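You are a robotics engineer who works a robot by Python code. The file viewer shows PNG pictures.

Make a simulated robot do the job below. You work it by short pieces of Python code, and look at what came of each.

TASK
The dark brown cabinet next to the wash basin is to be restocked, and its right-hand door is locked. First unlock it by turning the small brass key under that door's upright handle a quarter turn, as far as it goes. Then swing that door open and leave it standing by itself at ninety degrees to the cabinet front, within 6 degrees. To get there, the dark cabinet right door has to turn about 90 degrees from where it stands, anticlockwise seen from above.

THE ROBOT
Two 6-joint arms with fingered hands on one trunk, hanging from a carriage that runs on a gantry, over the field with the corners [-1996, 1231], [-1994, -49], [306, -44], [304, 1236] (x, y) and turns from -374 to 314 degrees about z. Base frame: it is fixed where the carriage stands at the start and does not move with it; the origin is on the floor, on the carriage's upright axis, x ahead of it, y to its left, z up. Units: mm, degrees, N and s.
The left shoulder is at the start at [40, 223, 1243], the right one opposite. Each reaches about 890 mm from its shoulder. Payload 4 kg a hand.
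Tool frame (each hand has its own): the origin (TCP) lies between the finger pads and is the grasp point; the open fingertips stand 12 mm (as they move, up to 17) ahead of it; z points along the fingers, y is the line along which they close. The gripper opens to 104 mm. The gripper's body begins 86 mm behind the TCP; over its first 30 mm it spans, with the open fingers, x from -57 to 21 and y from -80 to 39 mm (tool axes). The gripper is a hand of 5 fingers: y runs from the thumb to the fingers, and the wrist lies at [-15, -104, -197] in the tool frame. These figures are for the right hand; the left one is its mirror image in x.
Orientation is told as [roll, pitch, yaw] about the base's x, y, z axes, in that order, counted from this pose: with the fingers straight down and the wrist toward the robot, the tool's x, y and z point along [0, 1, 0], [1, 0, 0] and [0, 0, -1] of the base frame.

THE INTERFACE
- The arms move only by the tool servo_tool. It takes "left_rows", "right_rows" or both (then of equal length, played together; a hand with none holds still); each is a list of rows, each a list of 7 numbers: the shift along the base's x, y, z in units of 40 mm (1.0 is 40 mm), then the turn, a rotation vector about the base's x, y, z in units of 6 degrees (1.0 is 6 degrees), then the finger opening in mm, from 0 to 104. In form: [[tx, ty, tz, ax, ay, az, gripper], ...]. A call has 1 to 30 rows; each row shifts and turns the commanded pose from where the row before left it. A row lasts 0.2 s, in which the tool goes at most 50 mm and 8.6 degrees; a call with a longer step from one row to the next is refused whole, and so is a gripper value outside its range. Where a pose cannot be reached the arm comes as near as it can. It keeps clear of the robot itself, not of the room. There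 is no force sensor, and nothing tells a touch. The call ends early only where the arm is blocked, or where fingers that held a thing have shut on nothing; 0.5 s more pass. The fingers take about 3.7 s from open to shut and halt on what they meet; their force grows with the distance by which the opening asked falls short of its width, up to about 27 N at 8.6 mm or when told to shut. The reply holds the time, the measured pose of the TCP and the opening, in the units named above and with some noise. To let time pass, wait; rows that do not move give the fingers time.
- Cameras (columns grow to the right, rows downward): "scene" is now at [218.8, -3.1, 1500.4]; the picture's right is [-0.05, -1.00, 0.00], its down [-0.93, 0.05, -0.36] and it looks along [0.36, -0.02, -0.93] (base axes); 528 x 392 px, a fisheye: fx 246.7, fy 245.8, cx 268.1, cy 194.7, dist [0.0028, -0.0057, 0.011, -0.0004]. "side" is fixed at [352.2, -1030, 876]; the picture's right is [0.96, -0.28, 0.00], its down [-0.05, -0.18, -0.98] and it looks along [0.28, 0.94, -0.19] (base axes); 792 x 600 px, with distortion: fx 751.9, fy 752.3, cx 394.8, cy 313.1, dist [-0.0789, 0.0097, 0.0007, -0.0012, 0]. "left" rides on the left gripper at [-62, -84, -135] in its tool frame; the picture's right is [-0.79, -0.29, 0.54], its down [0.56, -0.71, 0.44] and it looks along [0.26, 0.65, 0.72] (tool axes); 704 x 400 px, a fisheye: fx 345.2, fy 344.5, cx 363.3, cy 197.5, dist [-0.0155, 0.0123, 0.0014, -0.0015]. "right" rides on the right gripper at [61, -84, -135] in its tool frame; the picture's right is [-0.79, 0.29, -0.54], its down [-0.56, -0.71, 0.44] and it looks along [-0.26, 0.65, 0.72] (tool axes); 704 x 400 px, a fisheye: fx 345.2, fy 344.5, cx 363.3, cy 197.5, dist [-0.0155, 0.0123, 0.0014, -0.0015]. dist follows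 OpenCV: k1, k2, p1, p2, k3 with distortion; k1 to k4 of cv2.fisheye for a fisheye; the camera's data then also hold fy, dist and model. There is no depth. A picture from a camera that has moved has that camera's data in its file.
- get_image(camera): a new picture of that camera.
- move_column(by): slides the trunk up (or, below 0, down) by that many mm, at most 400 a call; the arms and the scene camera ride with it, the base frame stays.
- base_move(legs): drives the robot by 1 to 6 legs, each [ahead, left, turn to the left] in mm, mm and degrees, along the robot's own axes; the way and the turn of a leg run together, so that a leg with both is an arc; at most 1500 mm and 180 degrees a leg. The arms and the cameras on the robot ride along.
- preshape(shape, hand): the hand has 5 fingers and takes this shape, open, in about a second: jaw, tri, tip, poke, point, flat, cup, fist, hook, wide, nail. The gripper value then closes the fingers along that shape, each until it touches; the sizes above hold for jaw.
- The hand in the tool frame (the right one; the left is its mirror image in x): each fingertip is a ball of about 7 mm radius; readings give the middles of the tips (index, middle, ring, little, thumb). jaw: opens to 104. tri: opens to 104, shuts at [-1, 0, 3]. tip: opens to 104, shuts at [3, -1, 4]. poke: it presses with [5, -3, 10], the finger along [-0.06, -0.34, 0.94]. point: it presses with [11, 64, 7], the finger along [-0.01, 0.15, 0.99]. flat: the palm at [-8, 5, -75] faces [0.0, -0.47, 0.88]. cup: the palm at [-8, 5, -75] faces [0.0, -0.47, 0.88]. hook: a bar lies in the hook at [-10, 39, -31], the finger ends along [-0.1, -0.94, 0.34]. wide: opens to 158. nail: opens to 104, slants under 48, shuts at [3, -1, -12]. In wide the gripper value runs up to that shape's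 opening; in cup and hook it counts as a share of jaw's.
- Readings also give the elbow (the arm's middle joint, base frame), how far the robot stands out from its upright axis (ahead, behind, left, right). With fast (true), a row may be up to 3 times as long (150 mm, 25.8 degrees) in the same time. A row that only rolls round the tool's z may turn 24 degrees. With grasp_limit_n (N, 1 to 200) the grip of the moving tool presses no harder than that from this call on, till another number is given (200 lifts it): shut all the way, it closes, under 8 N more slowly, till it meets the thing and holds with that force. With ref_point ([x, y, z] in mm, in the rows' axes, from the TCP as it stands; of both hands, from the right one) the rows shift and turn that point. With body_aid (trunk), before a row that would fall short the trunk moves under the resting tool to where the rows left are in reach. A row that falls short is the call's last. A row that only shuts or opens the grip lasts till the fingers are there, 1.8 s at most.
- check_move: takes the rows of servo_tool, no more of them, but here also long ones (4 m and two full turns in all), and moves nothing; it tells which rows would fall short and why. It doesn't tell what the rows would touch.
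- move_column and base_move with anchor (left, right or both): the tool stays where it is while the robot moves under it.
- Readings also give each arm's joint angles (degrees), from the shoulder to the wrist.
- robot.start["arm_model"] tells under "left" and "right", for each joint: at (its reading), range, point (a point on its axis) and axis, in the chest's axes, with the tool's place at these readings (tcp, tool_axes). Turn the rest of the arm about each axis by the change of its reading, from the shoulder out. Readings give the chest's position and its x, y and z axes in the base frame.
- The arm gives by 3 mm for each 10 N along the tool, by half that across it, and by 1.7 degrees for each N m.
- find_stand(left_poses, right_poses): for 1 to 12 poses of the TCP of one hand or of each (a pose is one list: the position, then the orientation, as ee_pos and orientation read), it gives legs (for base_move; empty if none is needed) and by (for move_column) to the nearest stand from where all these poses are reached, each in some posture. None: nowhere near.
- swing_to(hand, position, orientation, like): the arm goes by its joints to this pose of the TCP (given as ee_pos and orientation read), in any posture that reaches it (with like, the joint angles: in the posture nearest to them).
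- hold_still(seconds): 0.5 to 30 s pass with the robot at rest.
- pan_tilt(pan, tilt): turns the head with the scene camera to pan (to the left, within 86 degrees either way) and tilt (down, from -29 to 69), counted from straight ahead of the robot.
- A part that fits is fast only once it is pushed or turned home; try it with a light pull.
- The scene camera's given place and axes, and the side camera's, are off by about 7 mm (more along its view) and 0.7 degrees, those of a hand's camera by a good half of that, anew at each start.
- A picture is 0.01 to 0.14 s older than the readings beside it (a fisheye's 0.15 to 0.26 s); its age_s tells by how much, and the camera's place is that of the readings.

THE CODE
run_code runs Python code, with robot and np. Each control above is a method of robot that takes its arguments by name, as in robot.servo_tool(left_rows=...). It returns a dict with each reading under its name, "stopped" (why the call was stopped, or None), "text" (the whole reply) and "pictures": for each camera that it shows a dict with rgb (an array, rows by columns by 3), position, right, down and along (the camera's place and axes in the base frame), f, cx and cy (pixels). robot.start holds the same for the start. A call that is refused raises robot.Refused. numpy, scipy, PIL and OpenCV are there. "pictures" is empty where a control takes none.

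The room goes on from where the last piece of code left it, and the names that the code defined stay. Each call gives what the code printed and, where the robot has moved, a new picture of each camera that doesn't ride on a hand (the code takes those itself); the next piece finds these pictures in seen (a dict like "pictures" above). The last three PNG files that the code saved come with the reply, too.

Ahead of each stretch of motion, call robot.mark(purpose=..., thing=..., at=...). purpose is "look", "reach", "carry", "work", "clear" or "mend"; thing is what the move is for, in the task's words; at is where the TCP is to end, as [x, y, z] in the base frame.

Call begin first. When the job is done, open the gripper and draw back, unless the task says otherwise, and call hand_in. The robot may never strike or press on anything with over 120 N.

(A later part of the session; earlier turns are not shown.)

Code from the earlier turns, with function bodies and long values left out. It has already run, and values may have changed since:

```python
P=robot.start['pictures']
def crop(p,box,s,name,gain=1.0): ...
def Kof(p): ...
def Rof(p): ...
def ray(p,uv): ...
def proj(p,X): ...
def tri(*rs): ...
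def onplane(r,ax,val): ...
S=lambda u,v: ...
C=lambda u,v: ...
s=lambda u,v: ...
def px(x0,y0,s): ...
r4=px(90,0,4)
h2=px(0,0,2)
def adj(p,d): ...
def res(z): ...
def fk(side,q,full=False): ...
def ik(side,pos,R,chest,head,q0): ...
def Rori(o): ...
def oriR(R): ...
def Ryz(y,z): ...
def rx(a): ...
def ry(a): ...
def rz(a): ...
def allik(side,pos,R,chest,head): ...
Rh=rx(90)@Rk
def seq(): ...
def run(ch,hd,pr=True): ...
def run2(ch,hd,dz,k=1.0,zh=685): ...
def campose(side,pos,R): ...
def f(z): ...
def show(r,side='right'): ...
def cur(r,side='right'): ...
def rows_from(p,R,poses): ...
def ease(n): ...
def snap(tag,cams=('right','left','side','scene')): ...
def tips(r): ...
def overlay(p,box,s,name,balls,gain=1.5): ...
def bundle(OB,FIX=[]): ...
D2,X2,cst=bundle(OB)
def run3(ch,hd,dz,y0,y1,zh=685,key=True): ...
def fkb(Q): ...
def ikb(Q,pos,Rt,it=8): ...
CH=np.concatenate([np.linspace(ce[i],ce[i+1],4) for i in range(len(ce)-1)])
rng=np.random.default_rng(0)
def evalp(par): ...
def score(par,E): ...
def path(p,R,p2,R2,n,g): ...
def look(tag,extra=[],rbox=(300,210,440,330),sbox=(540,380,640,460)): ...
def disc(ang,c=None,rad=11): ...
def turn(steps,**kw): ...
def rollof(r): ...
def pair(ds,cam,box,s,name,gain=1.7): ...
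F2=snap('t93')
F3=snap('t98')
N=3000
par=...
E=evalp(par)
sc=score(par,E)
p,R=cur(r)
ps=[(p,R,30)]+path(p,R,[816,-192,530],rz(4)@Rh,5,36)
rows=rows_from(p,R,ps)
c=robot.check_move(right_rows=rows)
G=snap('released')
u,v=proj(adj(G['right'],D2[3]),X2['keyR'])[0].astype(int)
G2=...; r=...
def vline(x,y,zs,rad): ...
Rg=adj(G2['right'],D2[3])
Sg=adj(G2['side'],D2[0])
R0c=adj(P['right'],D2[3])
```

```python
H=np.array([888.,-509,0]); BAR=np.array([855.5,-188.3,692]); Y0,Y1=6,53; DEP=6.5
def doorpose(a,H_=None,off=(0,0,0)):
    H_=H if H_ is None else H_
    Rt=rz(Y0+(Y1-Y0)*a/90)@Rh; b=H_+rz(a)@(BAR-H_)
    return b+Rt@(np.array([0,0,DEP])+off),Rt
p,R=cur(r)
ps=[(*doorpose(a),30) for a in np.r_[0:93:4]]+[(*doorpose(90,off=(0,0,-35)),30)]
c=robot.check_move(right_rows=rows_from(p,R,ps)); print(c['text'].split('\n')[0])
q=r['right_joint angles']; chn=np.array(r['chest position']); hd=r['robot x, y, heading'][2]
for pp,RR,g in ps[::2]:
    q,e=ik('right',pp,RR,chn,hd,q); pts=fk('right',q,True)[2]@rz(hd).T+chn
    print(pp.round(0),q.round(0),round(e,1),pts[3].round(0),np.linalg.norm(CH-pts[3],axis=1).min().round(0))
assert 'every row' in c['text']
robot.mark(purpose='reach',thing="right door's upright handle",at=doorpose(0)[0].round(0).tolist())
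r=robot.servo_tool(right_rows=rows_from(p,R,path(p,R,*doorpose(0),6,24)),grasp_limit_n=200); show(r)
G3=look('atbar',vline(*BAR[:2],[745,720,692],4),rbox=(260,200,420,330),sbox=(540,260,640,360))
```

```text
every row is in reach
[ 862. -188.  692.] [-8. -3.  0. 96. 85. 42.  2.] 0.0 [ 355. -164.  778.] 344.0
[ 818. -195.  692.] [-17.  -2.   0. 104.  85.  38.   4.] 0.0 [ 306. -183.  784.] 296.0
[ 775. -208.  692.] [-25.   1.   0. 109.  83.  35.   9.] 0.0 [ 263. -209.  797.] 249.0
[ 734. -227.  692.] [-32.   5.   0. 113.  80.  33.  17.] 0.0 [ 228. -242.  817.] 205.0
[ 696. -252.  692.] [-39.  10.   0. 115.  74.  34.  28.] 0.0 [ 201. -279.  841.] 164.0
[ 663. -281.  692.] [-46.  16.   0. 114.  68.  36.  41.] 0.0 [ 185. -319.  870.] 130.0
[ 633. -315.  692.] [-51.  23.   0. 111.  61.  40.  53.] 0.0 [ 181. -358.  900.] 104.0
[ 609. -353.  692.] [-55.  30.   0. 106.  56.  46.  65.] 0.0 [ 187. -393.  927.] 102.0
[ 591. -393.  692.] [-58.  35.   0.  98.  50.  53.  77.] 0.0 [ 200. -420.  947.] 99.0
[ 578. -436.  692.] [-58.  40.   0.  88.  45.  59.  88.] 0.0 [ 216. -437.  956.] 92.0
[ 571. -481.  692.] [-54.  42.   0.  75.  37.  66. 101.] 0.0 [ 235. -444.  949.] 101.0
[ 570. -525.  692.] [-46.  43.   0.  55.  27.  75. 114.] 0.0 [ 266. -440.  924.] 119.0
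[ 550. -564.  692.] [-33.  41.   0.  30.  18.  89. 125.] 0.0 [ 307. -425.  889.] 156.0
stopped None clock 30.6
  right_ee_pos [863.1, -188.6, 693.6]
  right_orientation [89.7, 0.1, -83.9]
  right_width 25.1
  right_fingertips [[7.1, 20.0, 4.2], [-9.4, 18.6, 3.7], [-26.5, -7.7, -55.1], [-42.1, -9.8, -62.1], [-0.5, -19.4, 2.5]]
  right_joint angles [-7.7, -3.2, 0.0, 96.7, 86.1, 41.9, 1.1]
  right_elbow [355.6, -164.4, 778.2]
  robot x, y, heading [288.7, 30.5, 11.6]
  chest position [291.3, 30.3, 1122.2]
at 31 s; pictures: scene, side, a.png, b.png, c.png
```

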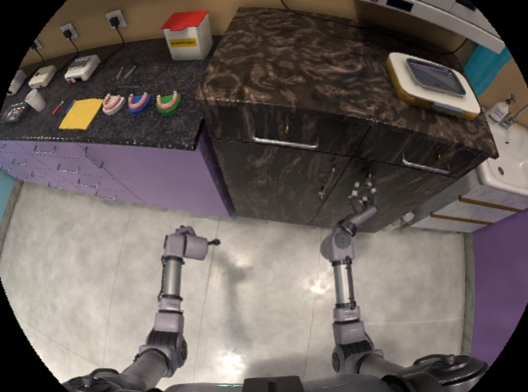

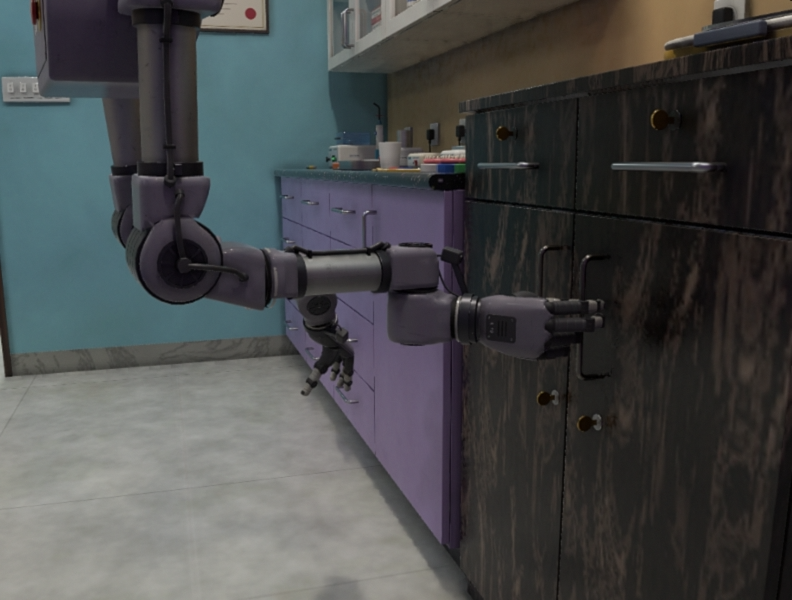

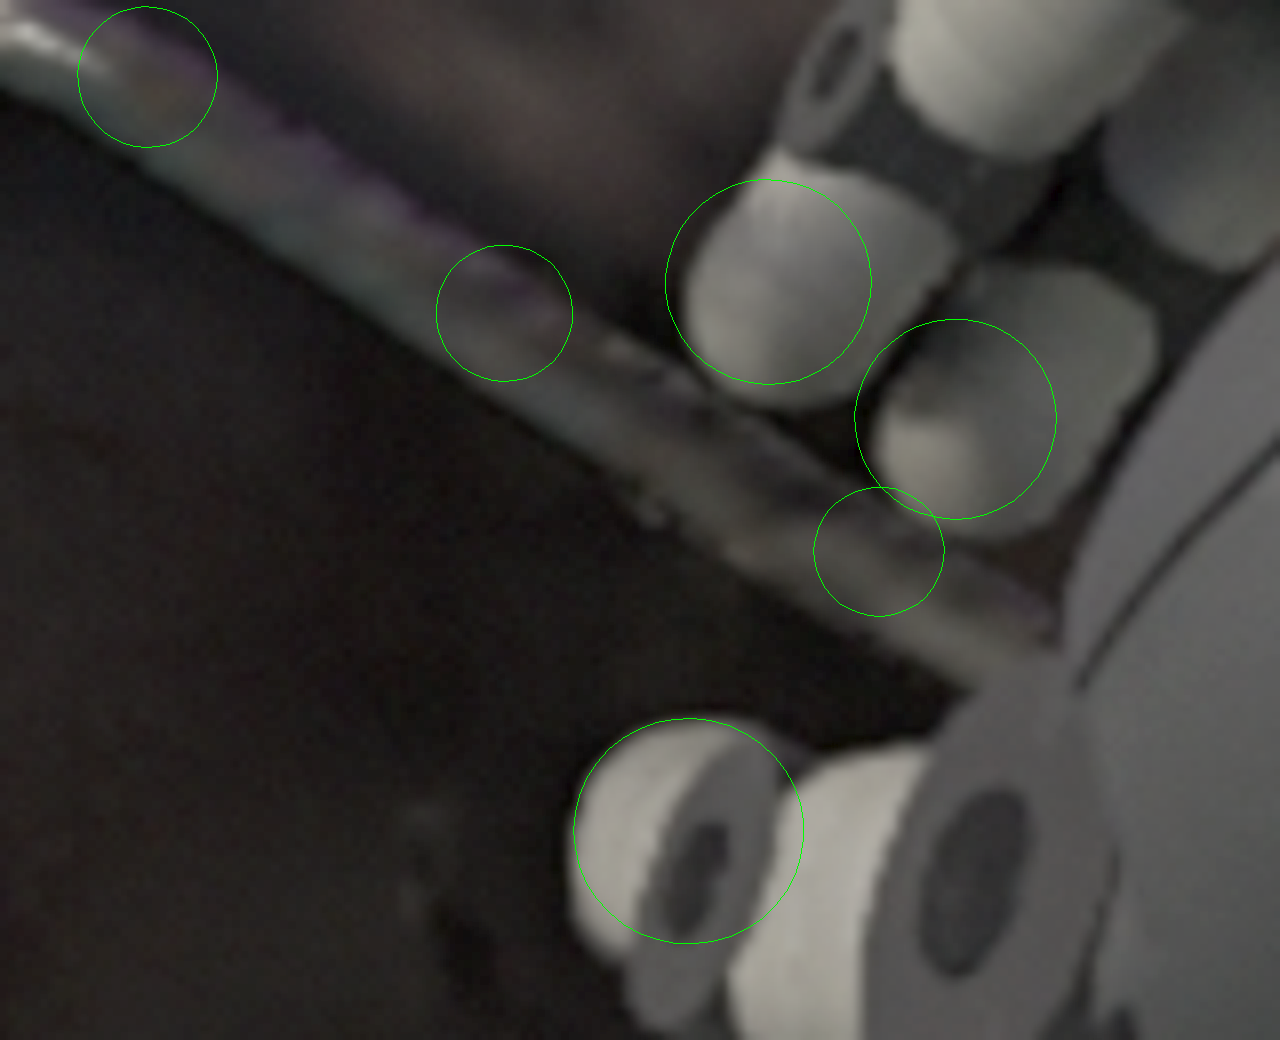

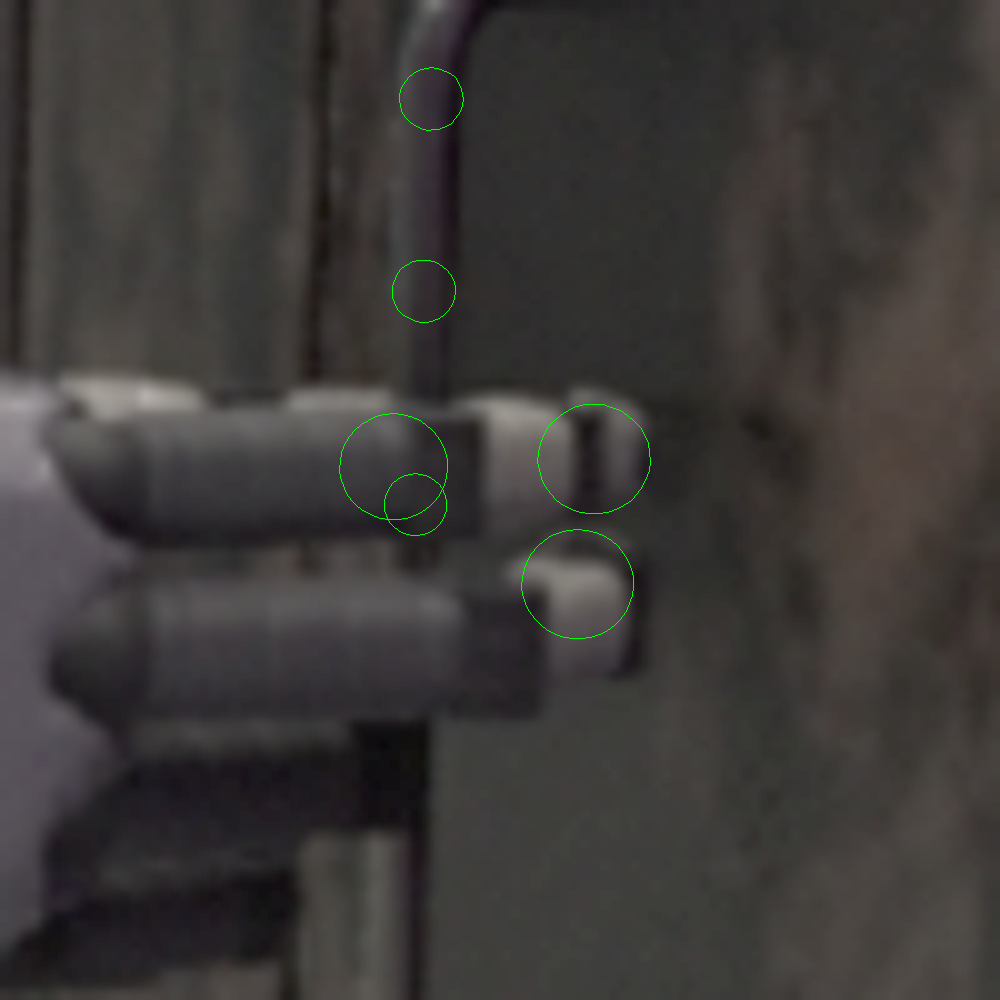

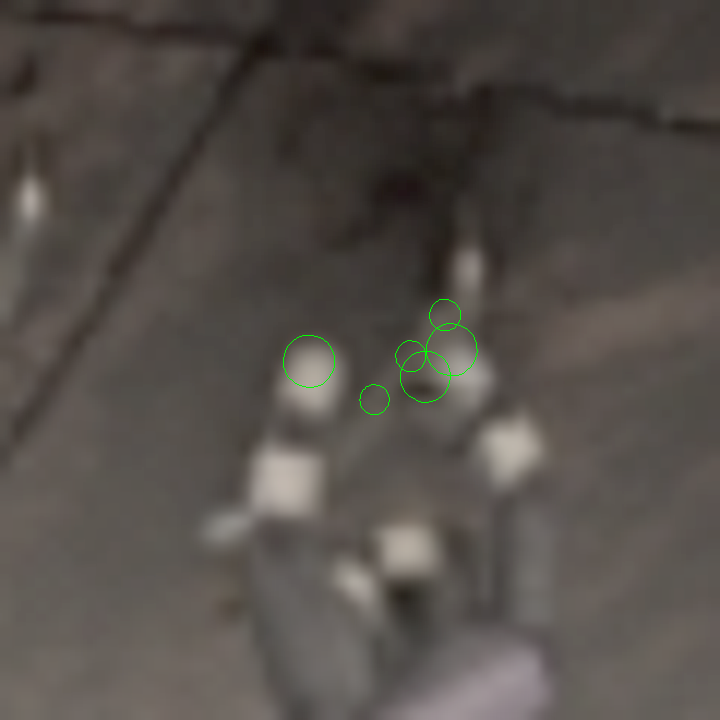

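```python
robot.mark(purpose='reach',thing="right door's upright handle",at=doorpose(0)[0].round(0).tolist())
r=robot.servo_tool(right_rows=[[0,0,0,0,0,0,0]]*2); show(r)
G4=snap('gripped')
robot.mark(purpose='work',thing="dark cabinet right door",at=doorpose(90)[0].round(0).tolist())
cmd=doorpose(0)
ps=[(*doorpose(a),0) for a in (0.4,1.0,1.7,2.4)]
r=robot.servo_tool(right_rows=rows_from(*cmd,ps)); cmd=ps[-1][:2]; show(r); print(cur(r)[0]-cmd[0])
G5=snap('d2')
pair([G4,G5],'right',(290,210,410,330),6,'a.png')
pair([G4,G5],'side',(530,190,650,450),4,'b.png')
```

```text
stopped None clock 32.5
  right_ee_pos [864.9, -185.4, 694.9]
  right_orientation [89.7, 0.2, -83.9]
  right_width 0.0
  right_fingertips [[6.4, 2.2, 2.5], [-9.8, -0.9, 0.7], [-26.1, -7.3, -59.0], [-42.0, -10.1, -64.3], [-0.2, -2.9, 0.7]]
  right_joint angles [-7.6, -3.4, 0.0, 96.6, 86.1, 41.9, 1.0]
  right_elbow [354.2, -162.5, 776.0]
  robot x, y, heading [288.7, 30.6, 11.6]
  chest position [291.8, 31.2, 1123.3]
stopped None clock 33.8
  right_ee_pos [850.4, -187.2, 692.6]
  right_orientation [89.7, 0.2, -82.8]
  right_width 0.0
  right_fingertips [[6.3, 3.7, 2.3], [-9.8, -0.9, 0.7], [-27.3, -3.9, -65.8], [-42.6, -6.8, -69.9], [-0.2, -2.9, 0.7]]
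  right_joint angles [-10.2, -3.3, 0.0, 98.8, 85.5, 40.5, 1.9]
  right_elbow [341.7, -166.5, 779.8]
  robot x, y, heading [288.6, 30.5, 11.5]
  chest position [291.3, 30.7, 1123.3]
[1.85302969 1.9215987  0.6       ]
at 34 s; pictures: scene, side, a.png, b.png
```

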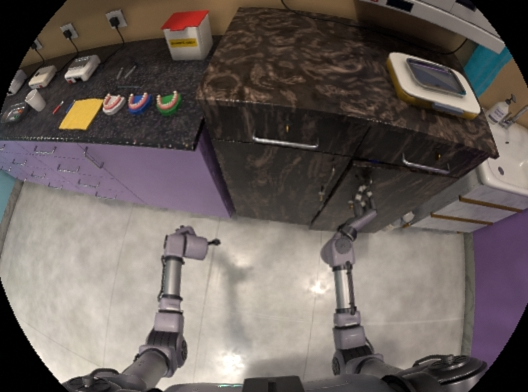

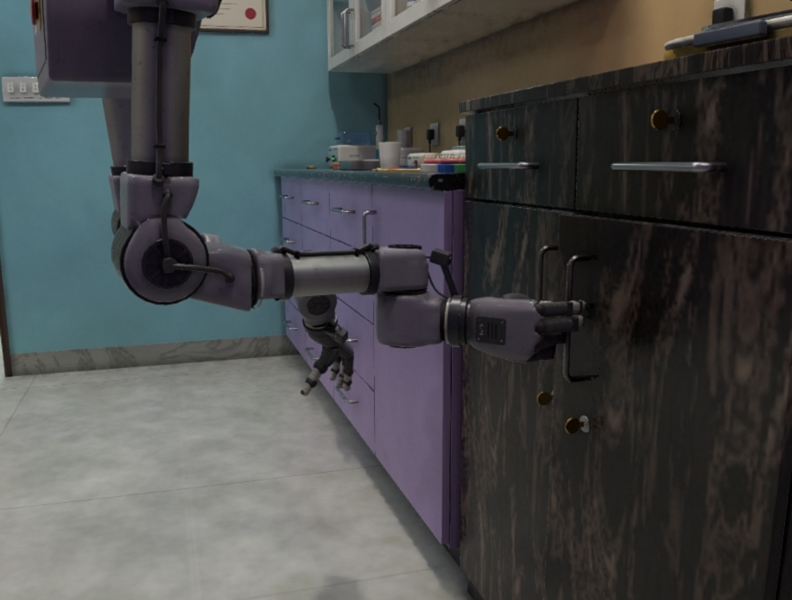

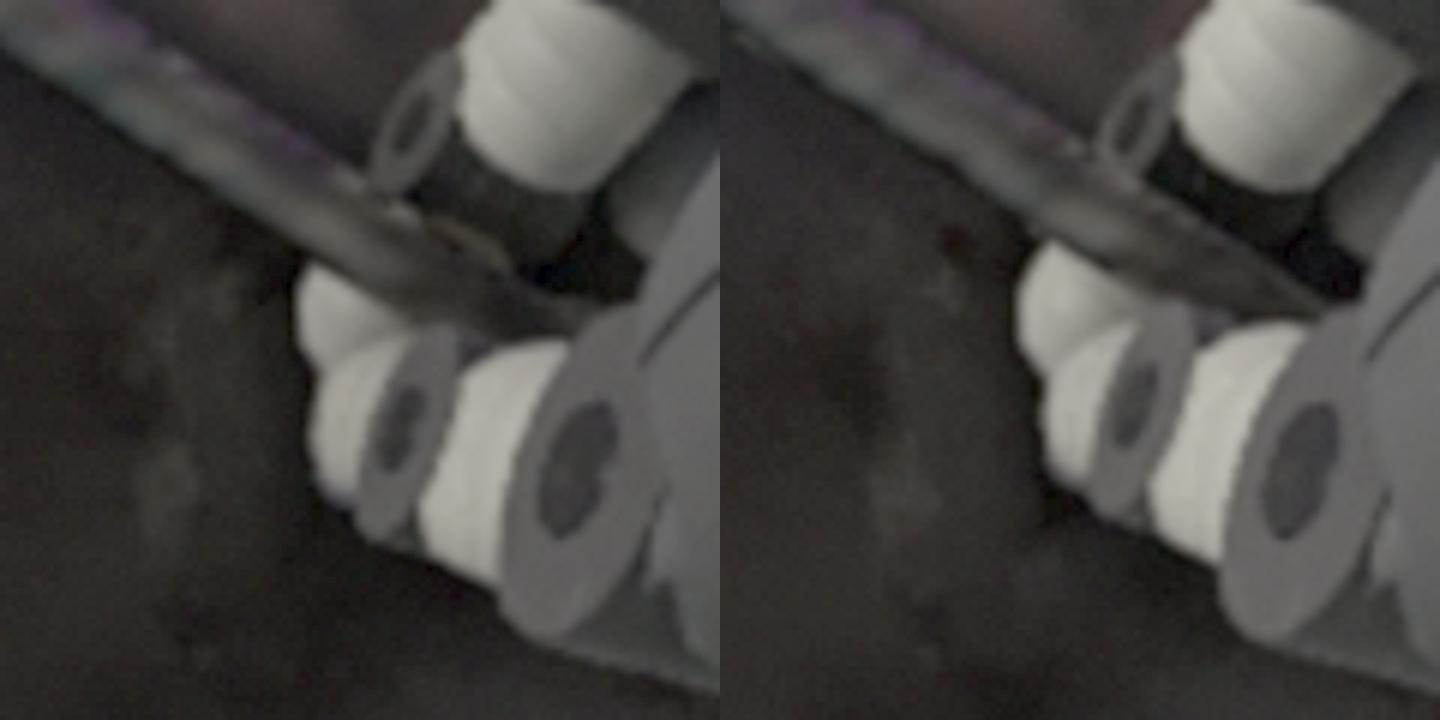

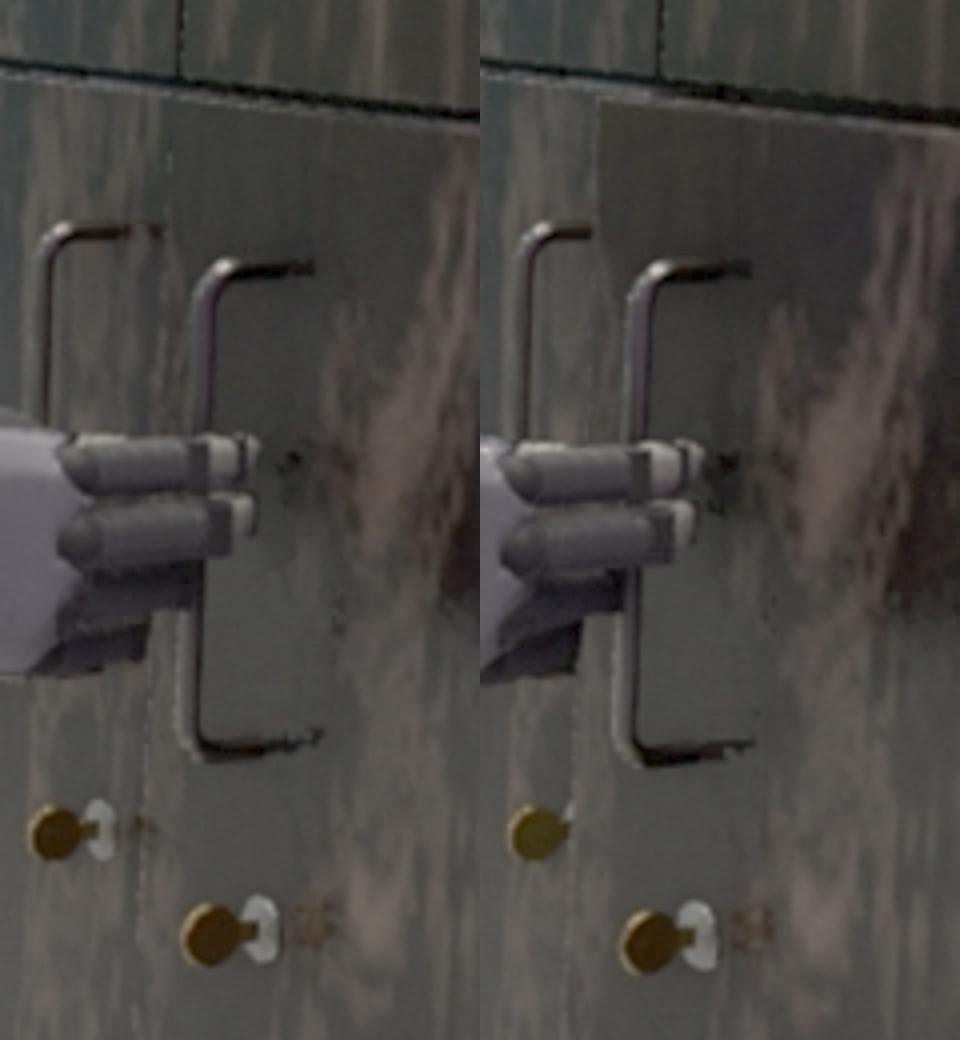

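```python
ps=[(*doorpose(2.4+t*32.6),0) for t in ease(14)]
r=robot.servo_tool(right_rows=rows_from(*cmd,ps)); cmd=ps[-1][:2]; show(r); print(cur(r)[0]-cmd[0])
G6=snap('d35')
def doorpts(a,H_=None):
    H_=H if H_ is None else H_
    L=[((855.5,-188.3,z),4) for z in (745,720,630)]+[(X2['keyR'],11),(X2['roseR'],2)]+[((883,-116,z),1.5) for z in (813,750,600,500,400)]+[((883,y,813),1.5) for y in (-200,-300,-400,-511)]+[((883,-511,z),1.5) for z in (600,550,500)]
    return [(H_+rz(a)@(np.array(x,float)-H_),rad) for x,rad in L]
pair([G5,G6],'right',(290,210,410,330),6,'a.png')
overlay(adj(G6['side'],D2[0]),(380,180,792,600),3,'b.png',doorpts(35.3),1.8)
pair([G2,G6],'side',(720,440,792,600),6,'c.png',2.2)
```

```text
stopped None clock 37.1
  right_ee_pos [681.3, -263.3, 694.2]
  right_orientation [89.8, 0.1, -65.8]
  right_width 0.3
  right_fingertips [[5.6, 5.9, 2.1], [-10.3, 2.7, 5.1], [-26.7, -6.0, -62.5], [-42.1, -7.7, -67.6], [0.0, -6.2, 2.4]]
  right_joint angles [-42.0, 13.1, 0.0, 115.5, 73.6, 33.9, 31.1]
  right_elbow [191.3, -299.1, 854.1]
  robot x, y, heading [288.7, 30.5, 11.6]
  chest position [291.3, 30.7, 1123.7]
[-2.05675372 -1.03337188  2.2       ]
at 37 s; pictures: scene, side, a.png, b.png, c.png
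```

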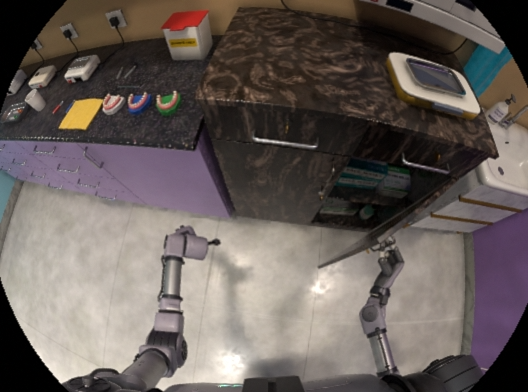

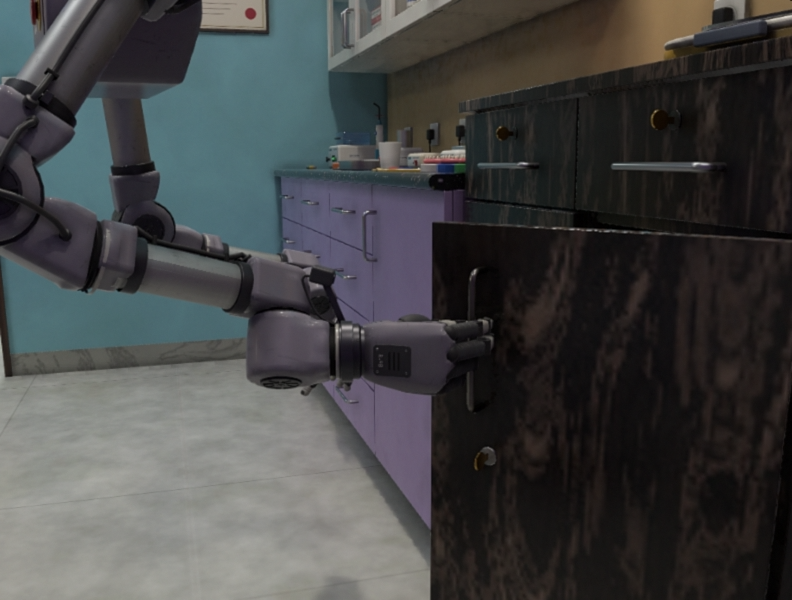

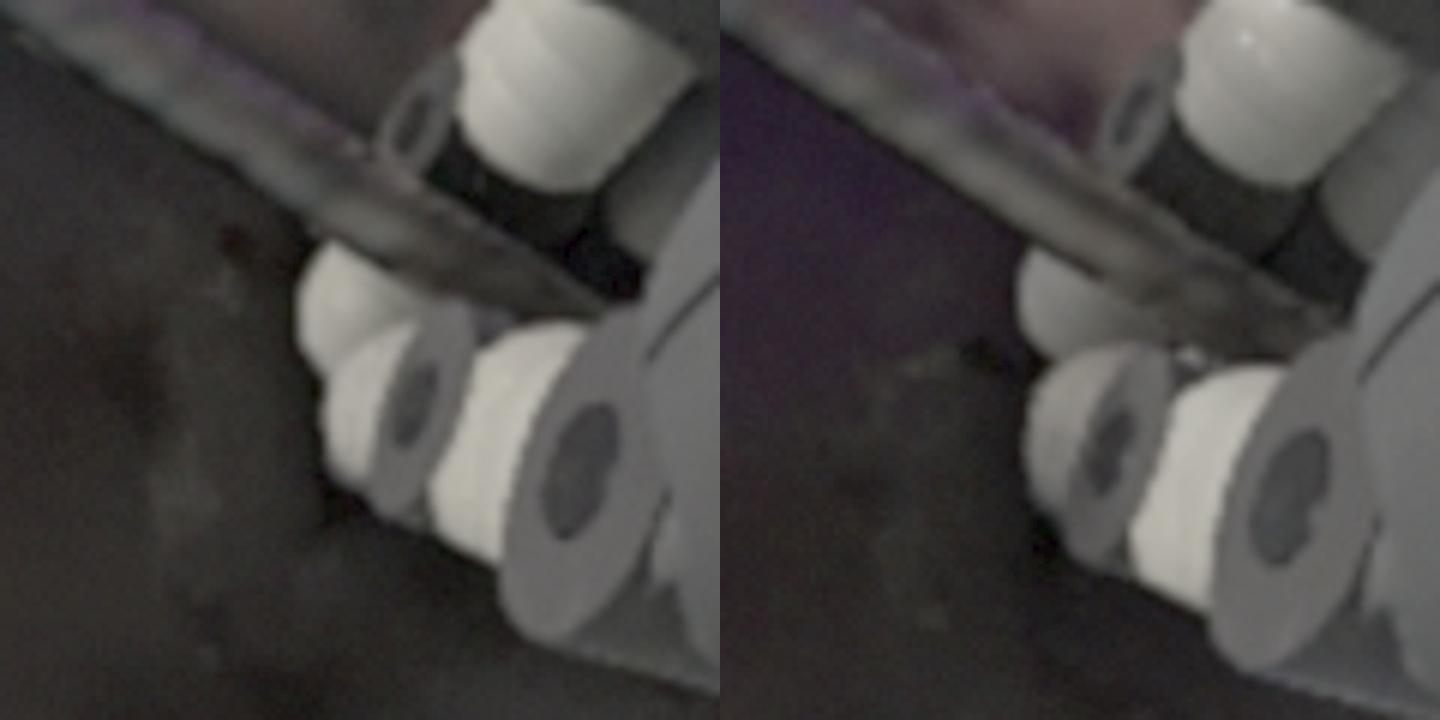

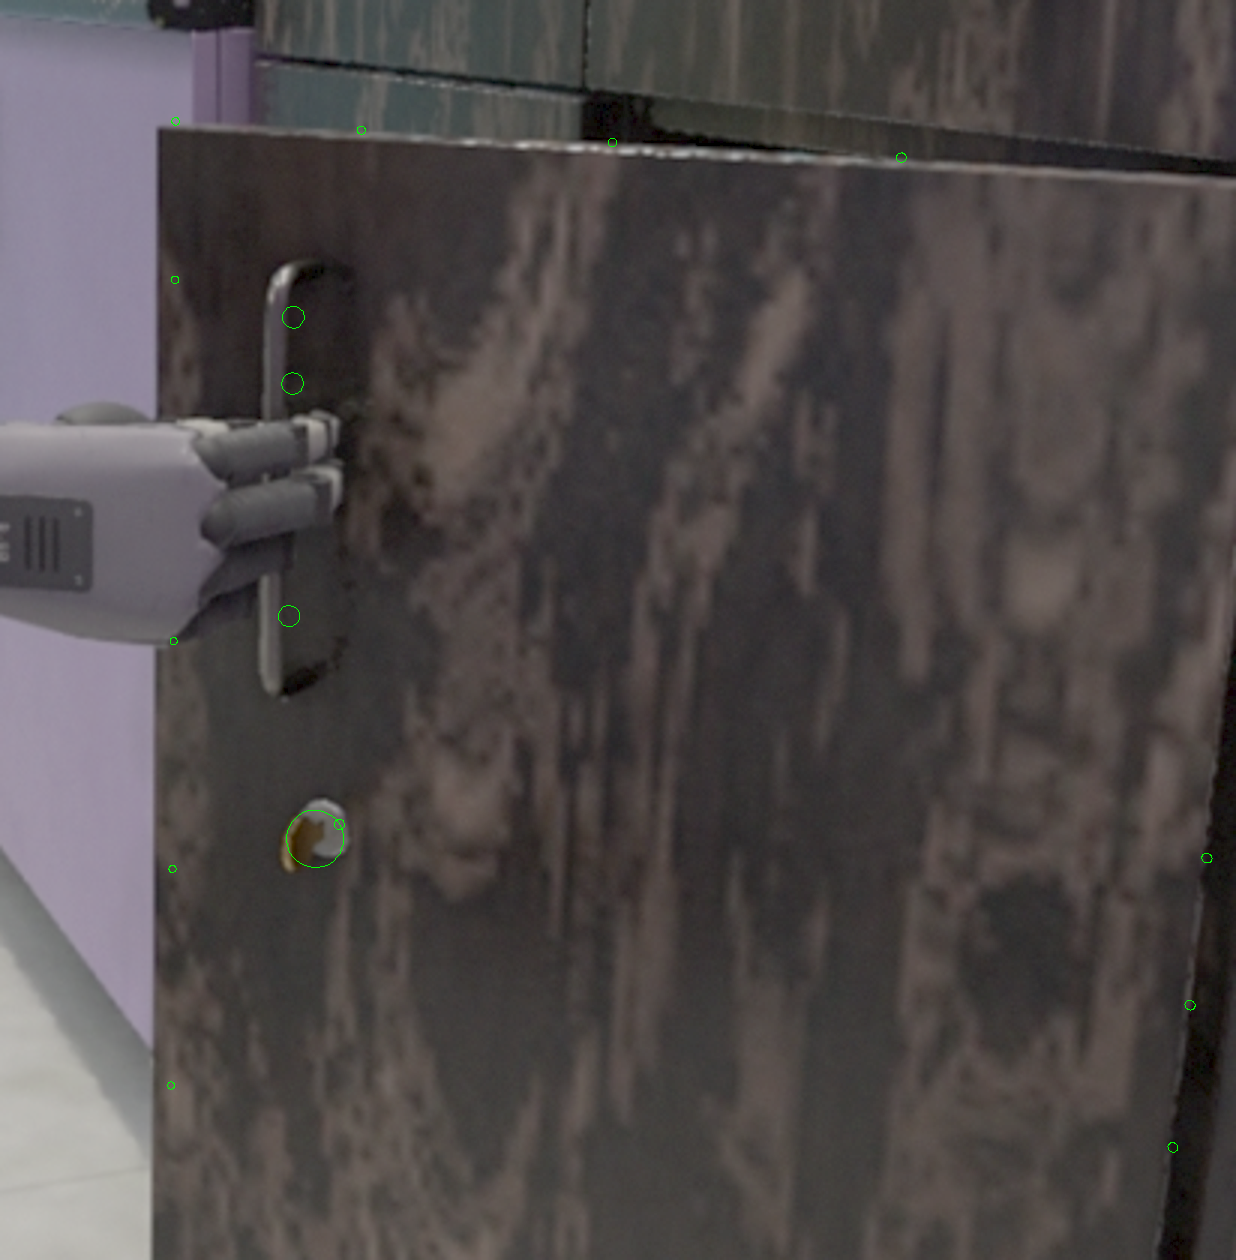

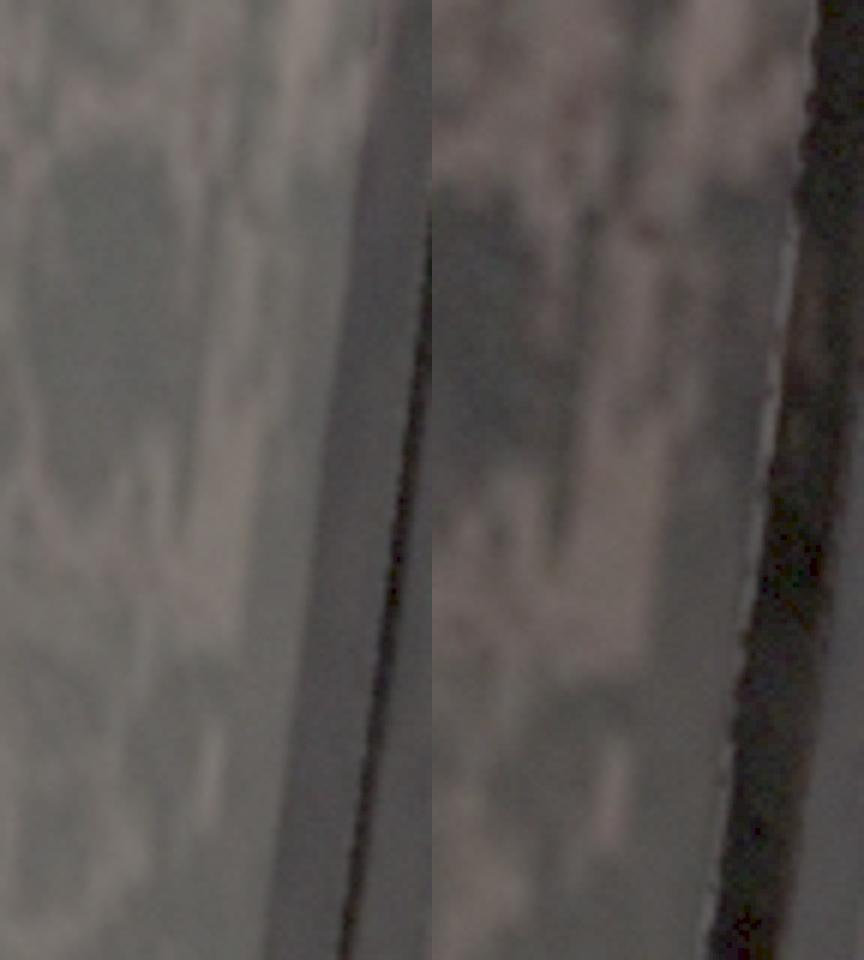

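```python
from scipy.ndimage import map_coordinates, gaussian_filter
from scipy.optimize import minimize
def gray(p): return np.log(p['rgb'].astype(float)[...,0]+6)
def rect(p,a,H_,ys,zs,x0=883):
    Yg,Zg=np.meshgrid(ys,zs); pts=np.c_[np.full(Yg.size,x0),Yg.ravel(),Zg.ravel()]
    uv=proj(p,(pts-H_)@rz(a).T+H_); return map_coordinates(gray(p),[uv[:,1],uv[:,0]],order=1,mode='nearest').reshape(Yg.shape)
def hp(im): 
    z=gaussian_filter(im,1)-gaussian_filter(im,6); return z/np.sqrt(gaussian_filter(z*z,12)+1e-4)
ys=np.arange(-240,-504,-2.);zs=np.arange(690,470,-2.)
S0=adj(P['side'],D2[0]);S6=adj(G6['side'],D2[0]); ref=hp(rect(S0,0,H,ys,zs))
def cost(z,S_): 
    b=hp(rect(S_,z[2],np.array([z[0],z[1],0]),ys,zs)); return -np.corrcoef(ref.ravel(),b.ravel())[0,1]
for z0 in ([900,-512,36],[892,-503,36],[900,-520,36.5]):
    s_=minimize(cost,z0,args=(S6,),method='Nelder-Mead',options=dict(initial_simplex=np.array(z0)+np.array([[0,0,0],[3,0,0],[0,3,0],[0,0,.6]]),xatol=.05,fatol=1e-4)); print(s_.x.round(1),s_.fun)
def tri2(*rs):
    rs2=[(np.r_[o[:2],0],np.r_[d[:2],0]/np.linalg.norm(d[:2])) for o,d in rs]; return tri(*rs2)
a6=px(290,210,6); b3=px(380,180,3)
bar35=tri2(ray(adj(G6['right'],D2[3]),a6(1020-720,172)),ray(S6,b3(274,380)))[0];print(bar35,(bar35+[0,0,694]-cur(r)[0])@cur(r)[1])
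for Hh in ([888,-509],[892,-503],[900,-512],[902,-515]): print(Hh,np.linalg.norm(bar35[:2]-Hh)-np.linalg.norm(np.array([855.8,-187.3])-Hh))
```

```text
[ 883.4 -511.8   36.6] -0.9762389809156552
[ 883.4 -511.7   36.6] -0.9762388846643333
[ 883.4 -511.8   36.6] -0.976238923016721
[ 668.2 -267.1    0. ] [ -0.25046787  -1.90358334 -13.50568904]
[888, -509] 3.5375086215343003
[892, -503] 7.400897423604704
[900, -512] 9.510488150866138
[902, -515] 9.818551405414894
at 37 s; pictures: none, as the robot has not moved
```

```python
H=np.array([883.4,-511.8,0]); BAR=np.array([855.8,-187.3,692])
def dp(a,yaw,dep=9.5):
    Rt=rz(yaw)@Rh; return H+rz(a)@(BAR-H)+Rt@[0,.7,dep],Rt
print(cmd[0],dp(35.5,24.3)[0])
chn=np.array(r['chest position'])
for a in (44,52,60,68,76,84,90):
    o=[]
    for yaw in (20,30,40,50,60):
        q,e=ik('right',*dp(a,yaw),chn,hd,[-50,30,0,100,55,50,70]); pts=fk('right',q,True)[2]@rz(hd).T+chn
        o.append((yaw,int(np.linalg.norm(CH-pts[3],axis=1).min()),int(q[0]),int(q[3]),int(e)))
    print(a,o)
```

```text
[ 683.35675372 -262.26662812  692.        ] [ 681.43869374 -260.37551176  692.        ]
44 [(20, 135, -46, 114, 0), (30, 117, -48, 112, 0), (40, 106, -48, 107, 0), (50, 102, -47, 101, 0), (60, 107, -45, 93, 0)]
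52 [(20, 112, -51, 113, 0), (30, 102, -52, 109, 0), (40, 99, -53, 104, 0), (50, 101, -52, 98, 0), (60, 105, -49, 90, 0)]
60 [(20, 103, -55, 110, 0), (30, 103, -56, 106, 0), (40, 102, -56, 100, 0), (50, 103, -55, 93, 0), (60, 108, -52, 85, 0)]
68 [(20, 104, -58, 106, 0), (30, 98, -59, 101, 0), (40, 94, -58, 94, 0), (50, 96, -56, 86, 0), (60, 106, -52, 77, 0)]
76 [(20, 90, -60, 101, 0), (30, 88, -60, 95, 0), (40, 90, -58, 87, 0), (50, 98, -55, 78, 0), (60, 110, -50, 67, 0)]
84 [(20, 86, -60, 95, 0), (30, 88, -59, 87, 0), (40, 94, -56, 78, 0), (50, 107, -51, 66, 0), (60, 123, -43, 52, 0)]
90 [(20, 89, -59, 89, 0), (30, 93, -57, 80, 0), (40, 104, -53, 69, 0), (50, 118, -45, 54, 0), (60, 152, -33, 34, 0)]
at 37 s; pictures: none, as the robot has not moved
```

```python
yawf=lambda a:np.interp(a,[35.5,60,76,90],[24.3,41,50,55])
ps=[(*dp(a,yawf(a)),0) for a in list(35.5+ease(22)*(88.3-35.5))+[89.0,89.3]]
rows=rows_from(*cmd,ps); c=robot.check_move(right_rows=rows); print(c['text'].split('\n')[0]); assert 'every row' in c['text']
robot.mark(purpose='work',thing="dark cabinet right door",at=ps[-1][0].round(0).tolist())
r=robot.servo_tool(right_rows=rows); cmd=ps[-1][:2]; show(r); print(cur(r)[0]-cmd[0])
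G7=snap('d90')
pair([G6,G7],'right',(290,210,410,330),6,'a.png')
overlay(adj(G7['side'],D2[0]),(200,180,792,600),2,'b.png',doorpts(90),1.8)
overlay(adj(G7['scene'],D2[1]),(320,130,528,340),5,'c.png',doorpts(90),1.6)
```

```text
every row is in reach
stopped None clock 42.3
  right_ee_pos [566.2, -527.6, 694.4]
  right_orientation [89.9, 0.3, -35.2]
  right_width 0.1
  right_fingertips [[5.8, 5.3, 4.2], [-9.3, -1.3, 1.9], [-27.6, -4.1, -66.1], [-42.7, -7.4, -70.0], [0.0, 0.1, 0.2]]
  right_joint angles [-43.2, 42.9, 0.0, 50.4, 22.6, 78.8, 118.0]
  right_elbow [270.1, -438.3, 915.6]
  robot x, y, heading [288.7, 30.5, 11.6]
  chest position [291.8, 30.8, 1122.5]
[1.55844328 0.47943029 2.4       ]
at 42 s; pictures: scene, side, a.png, b.png, c.png
```

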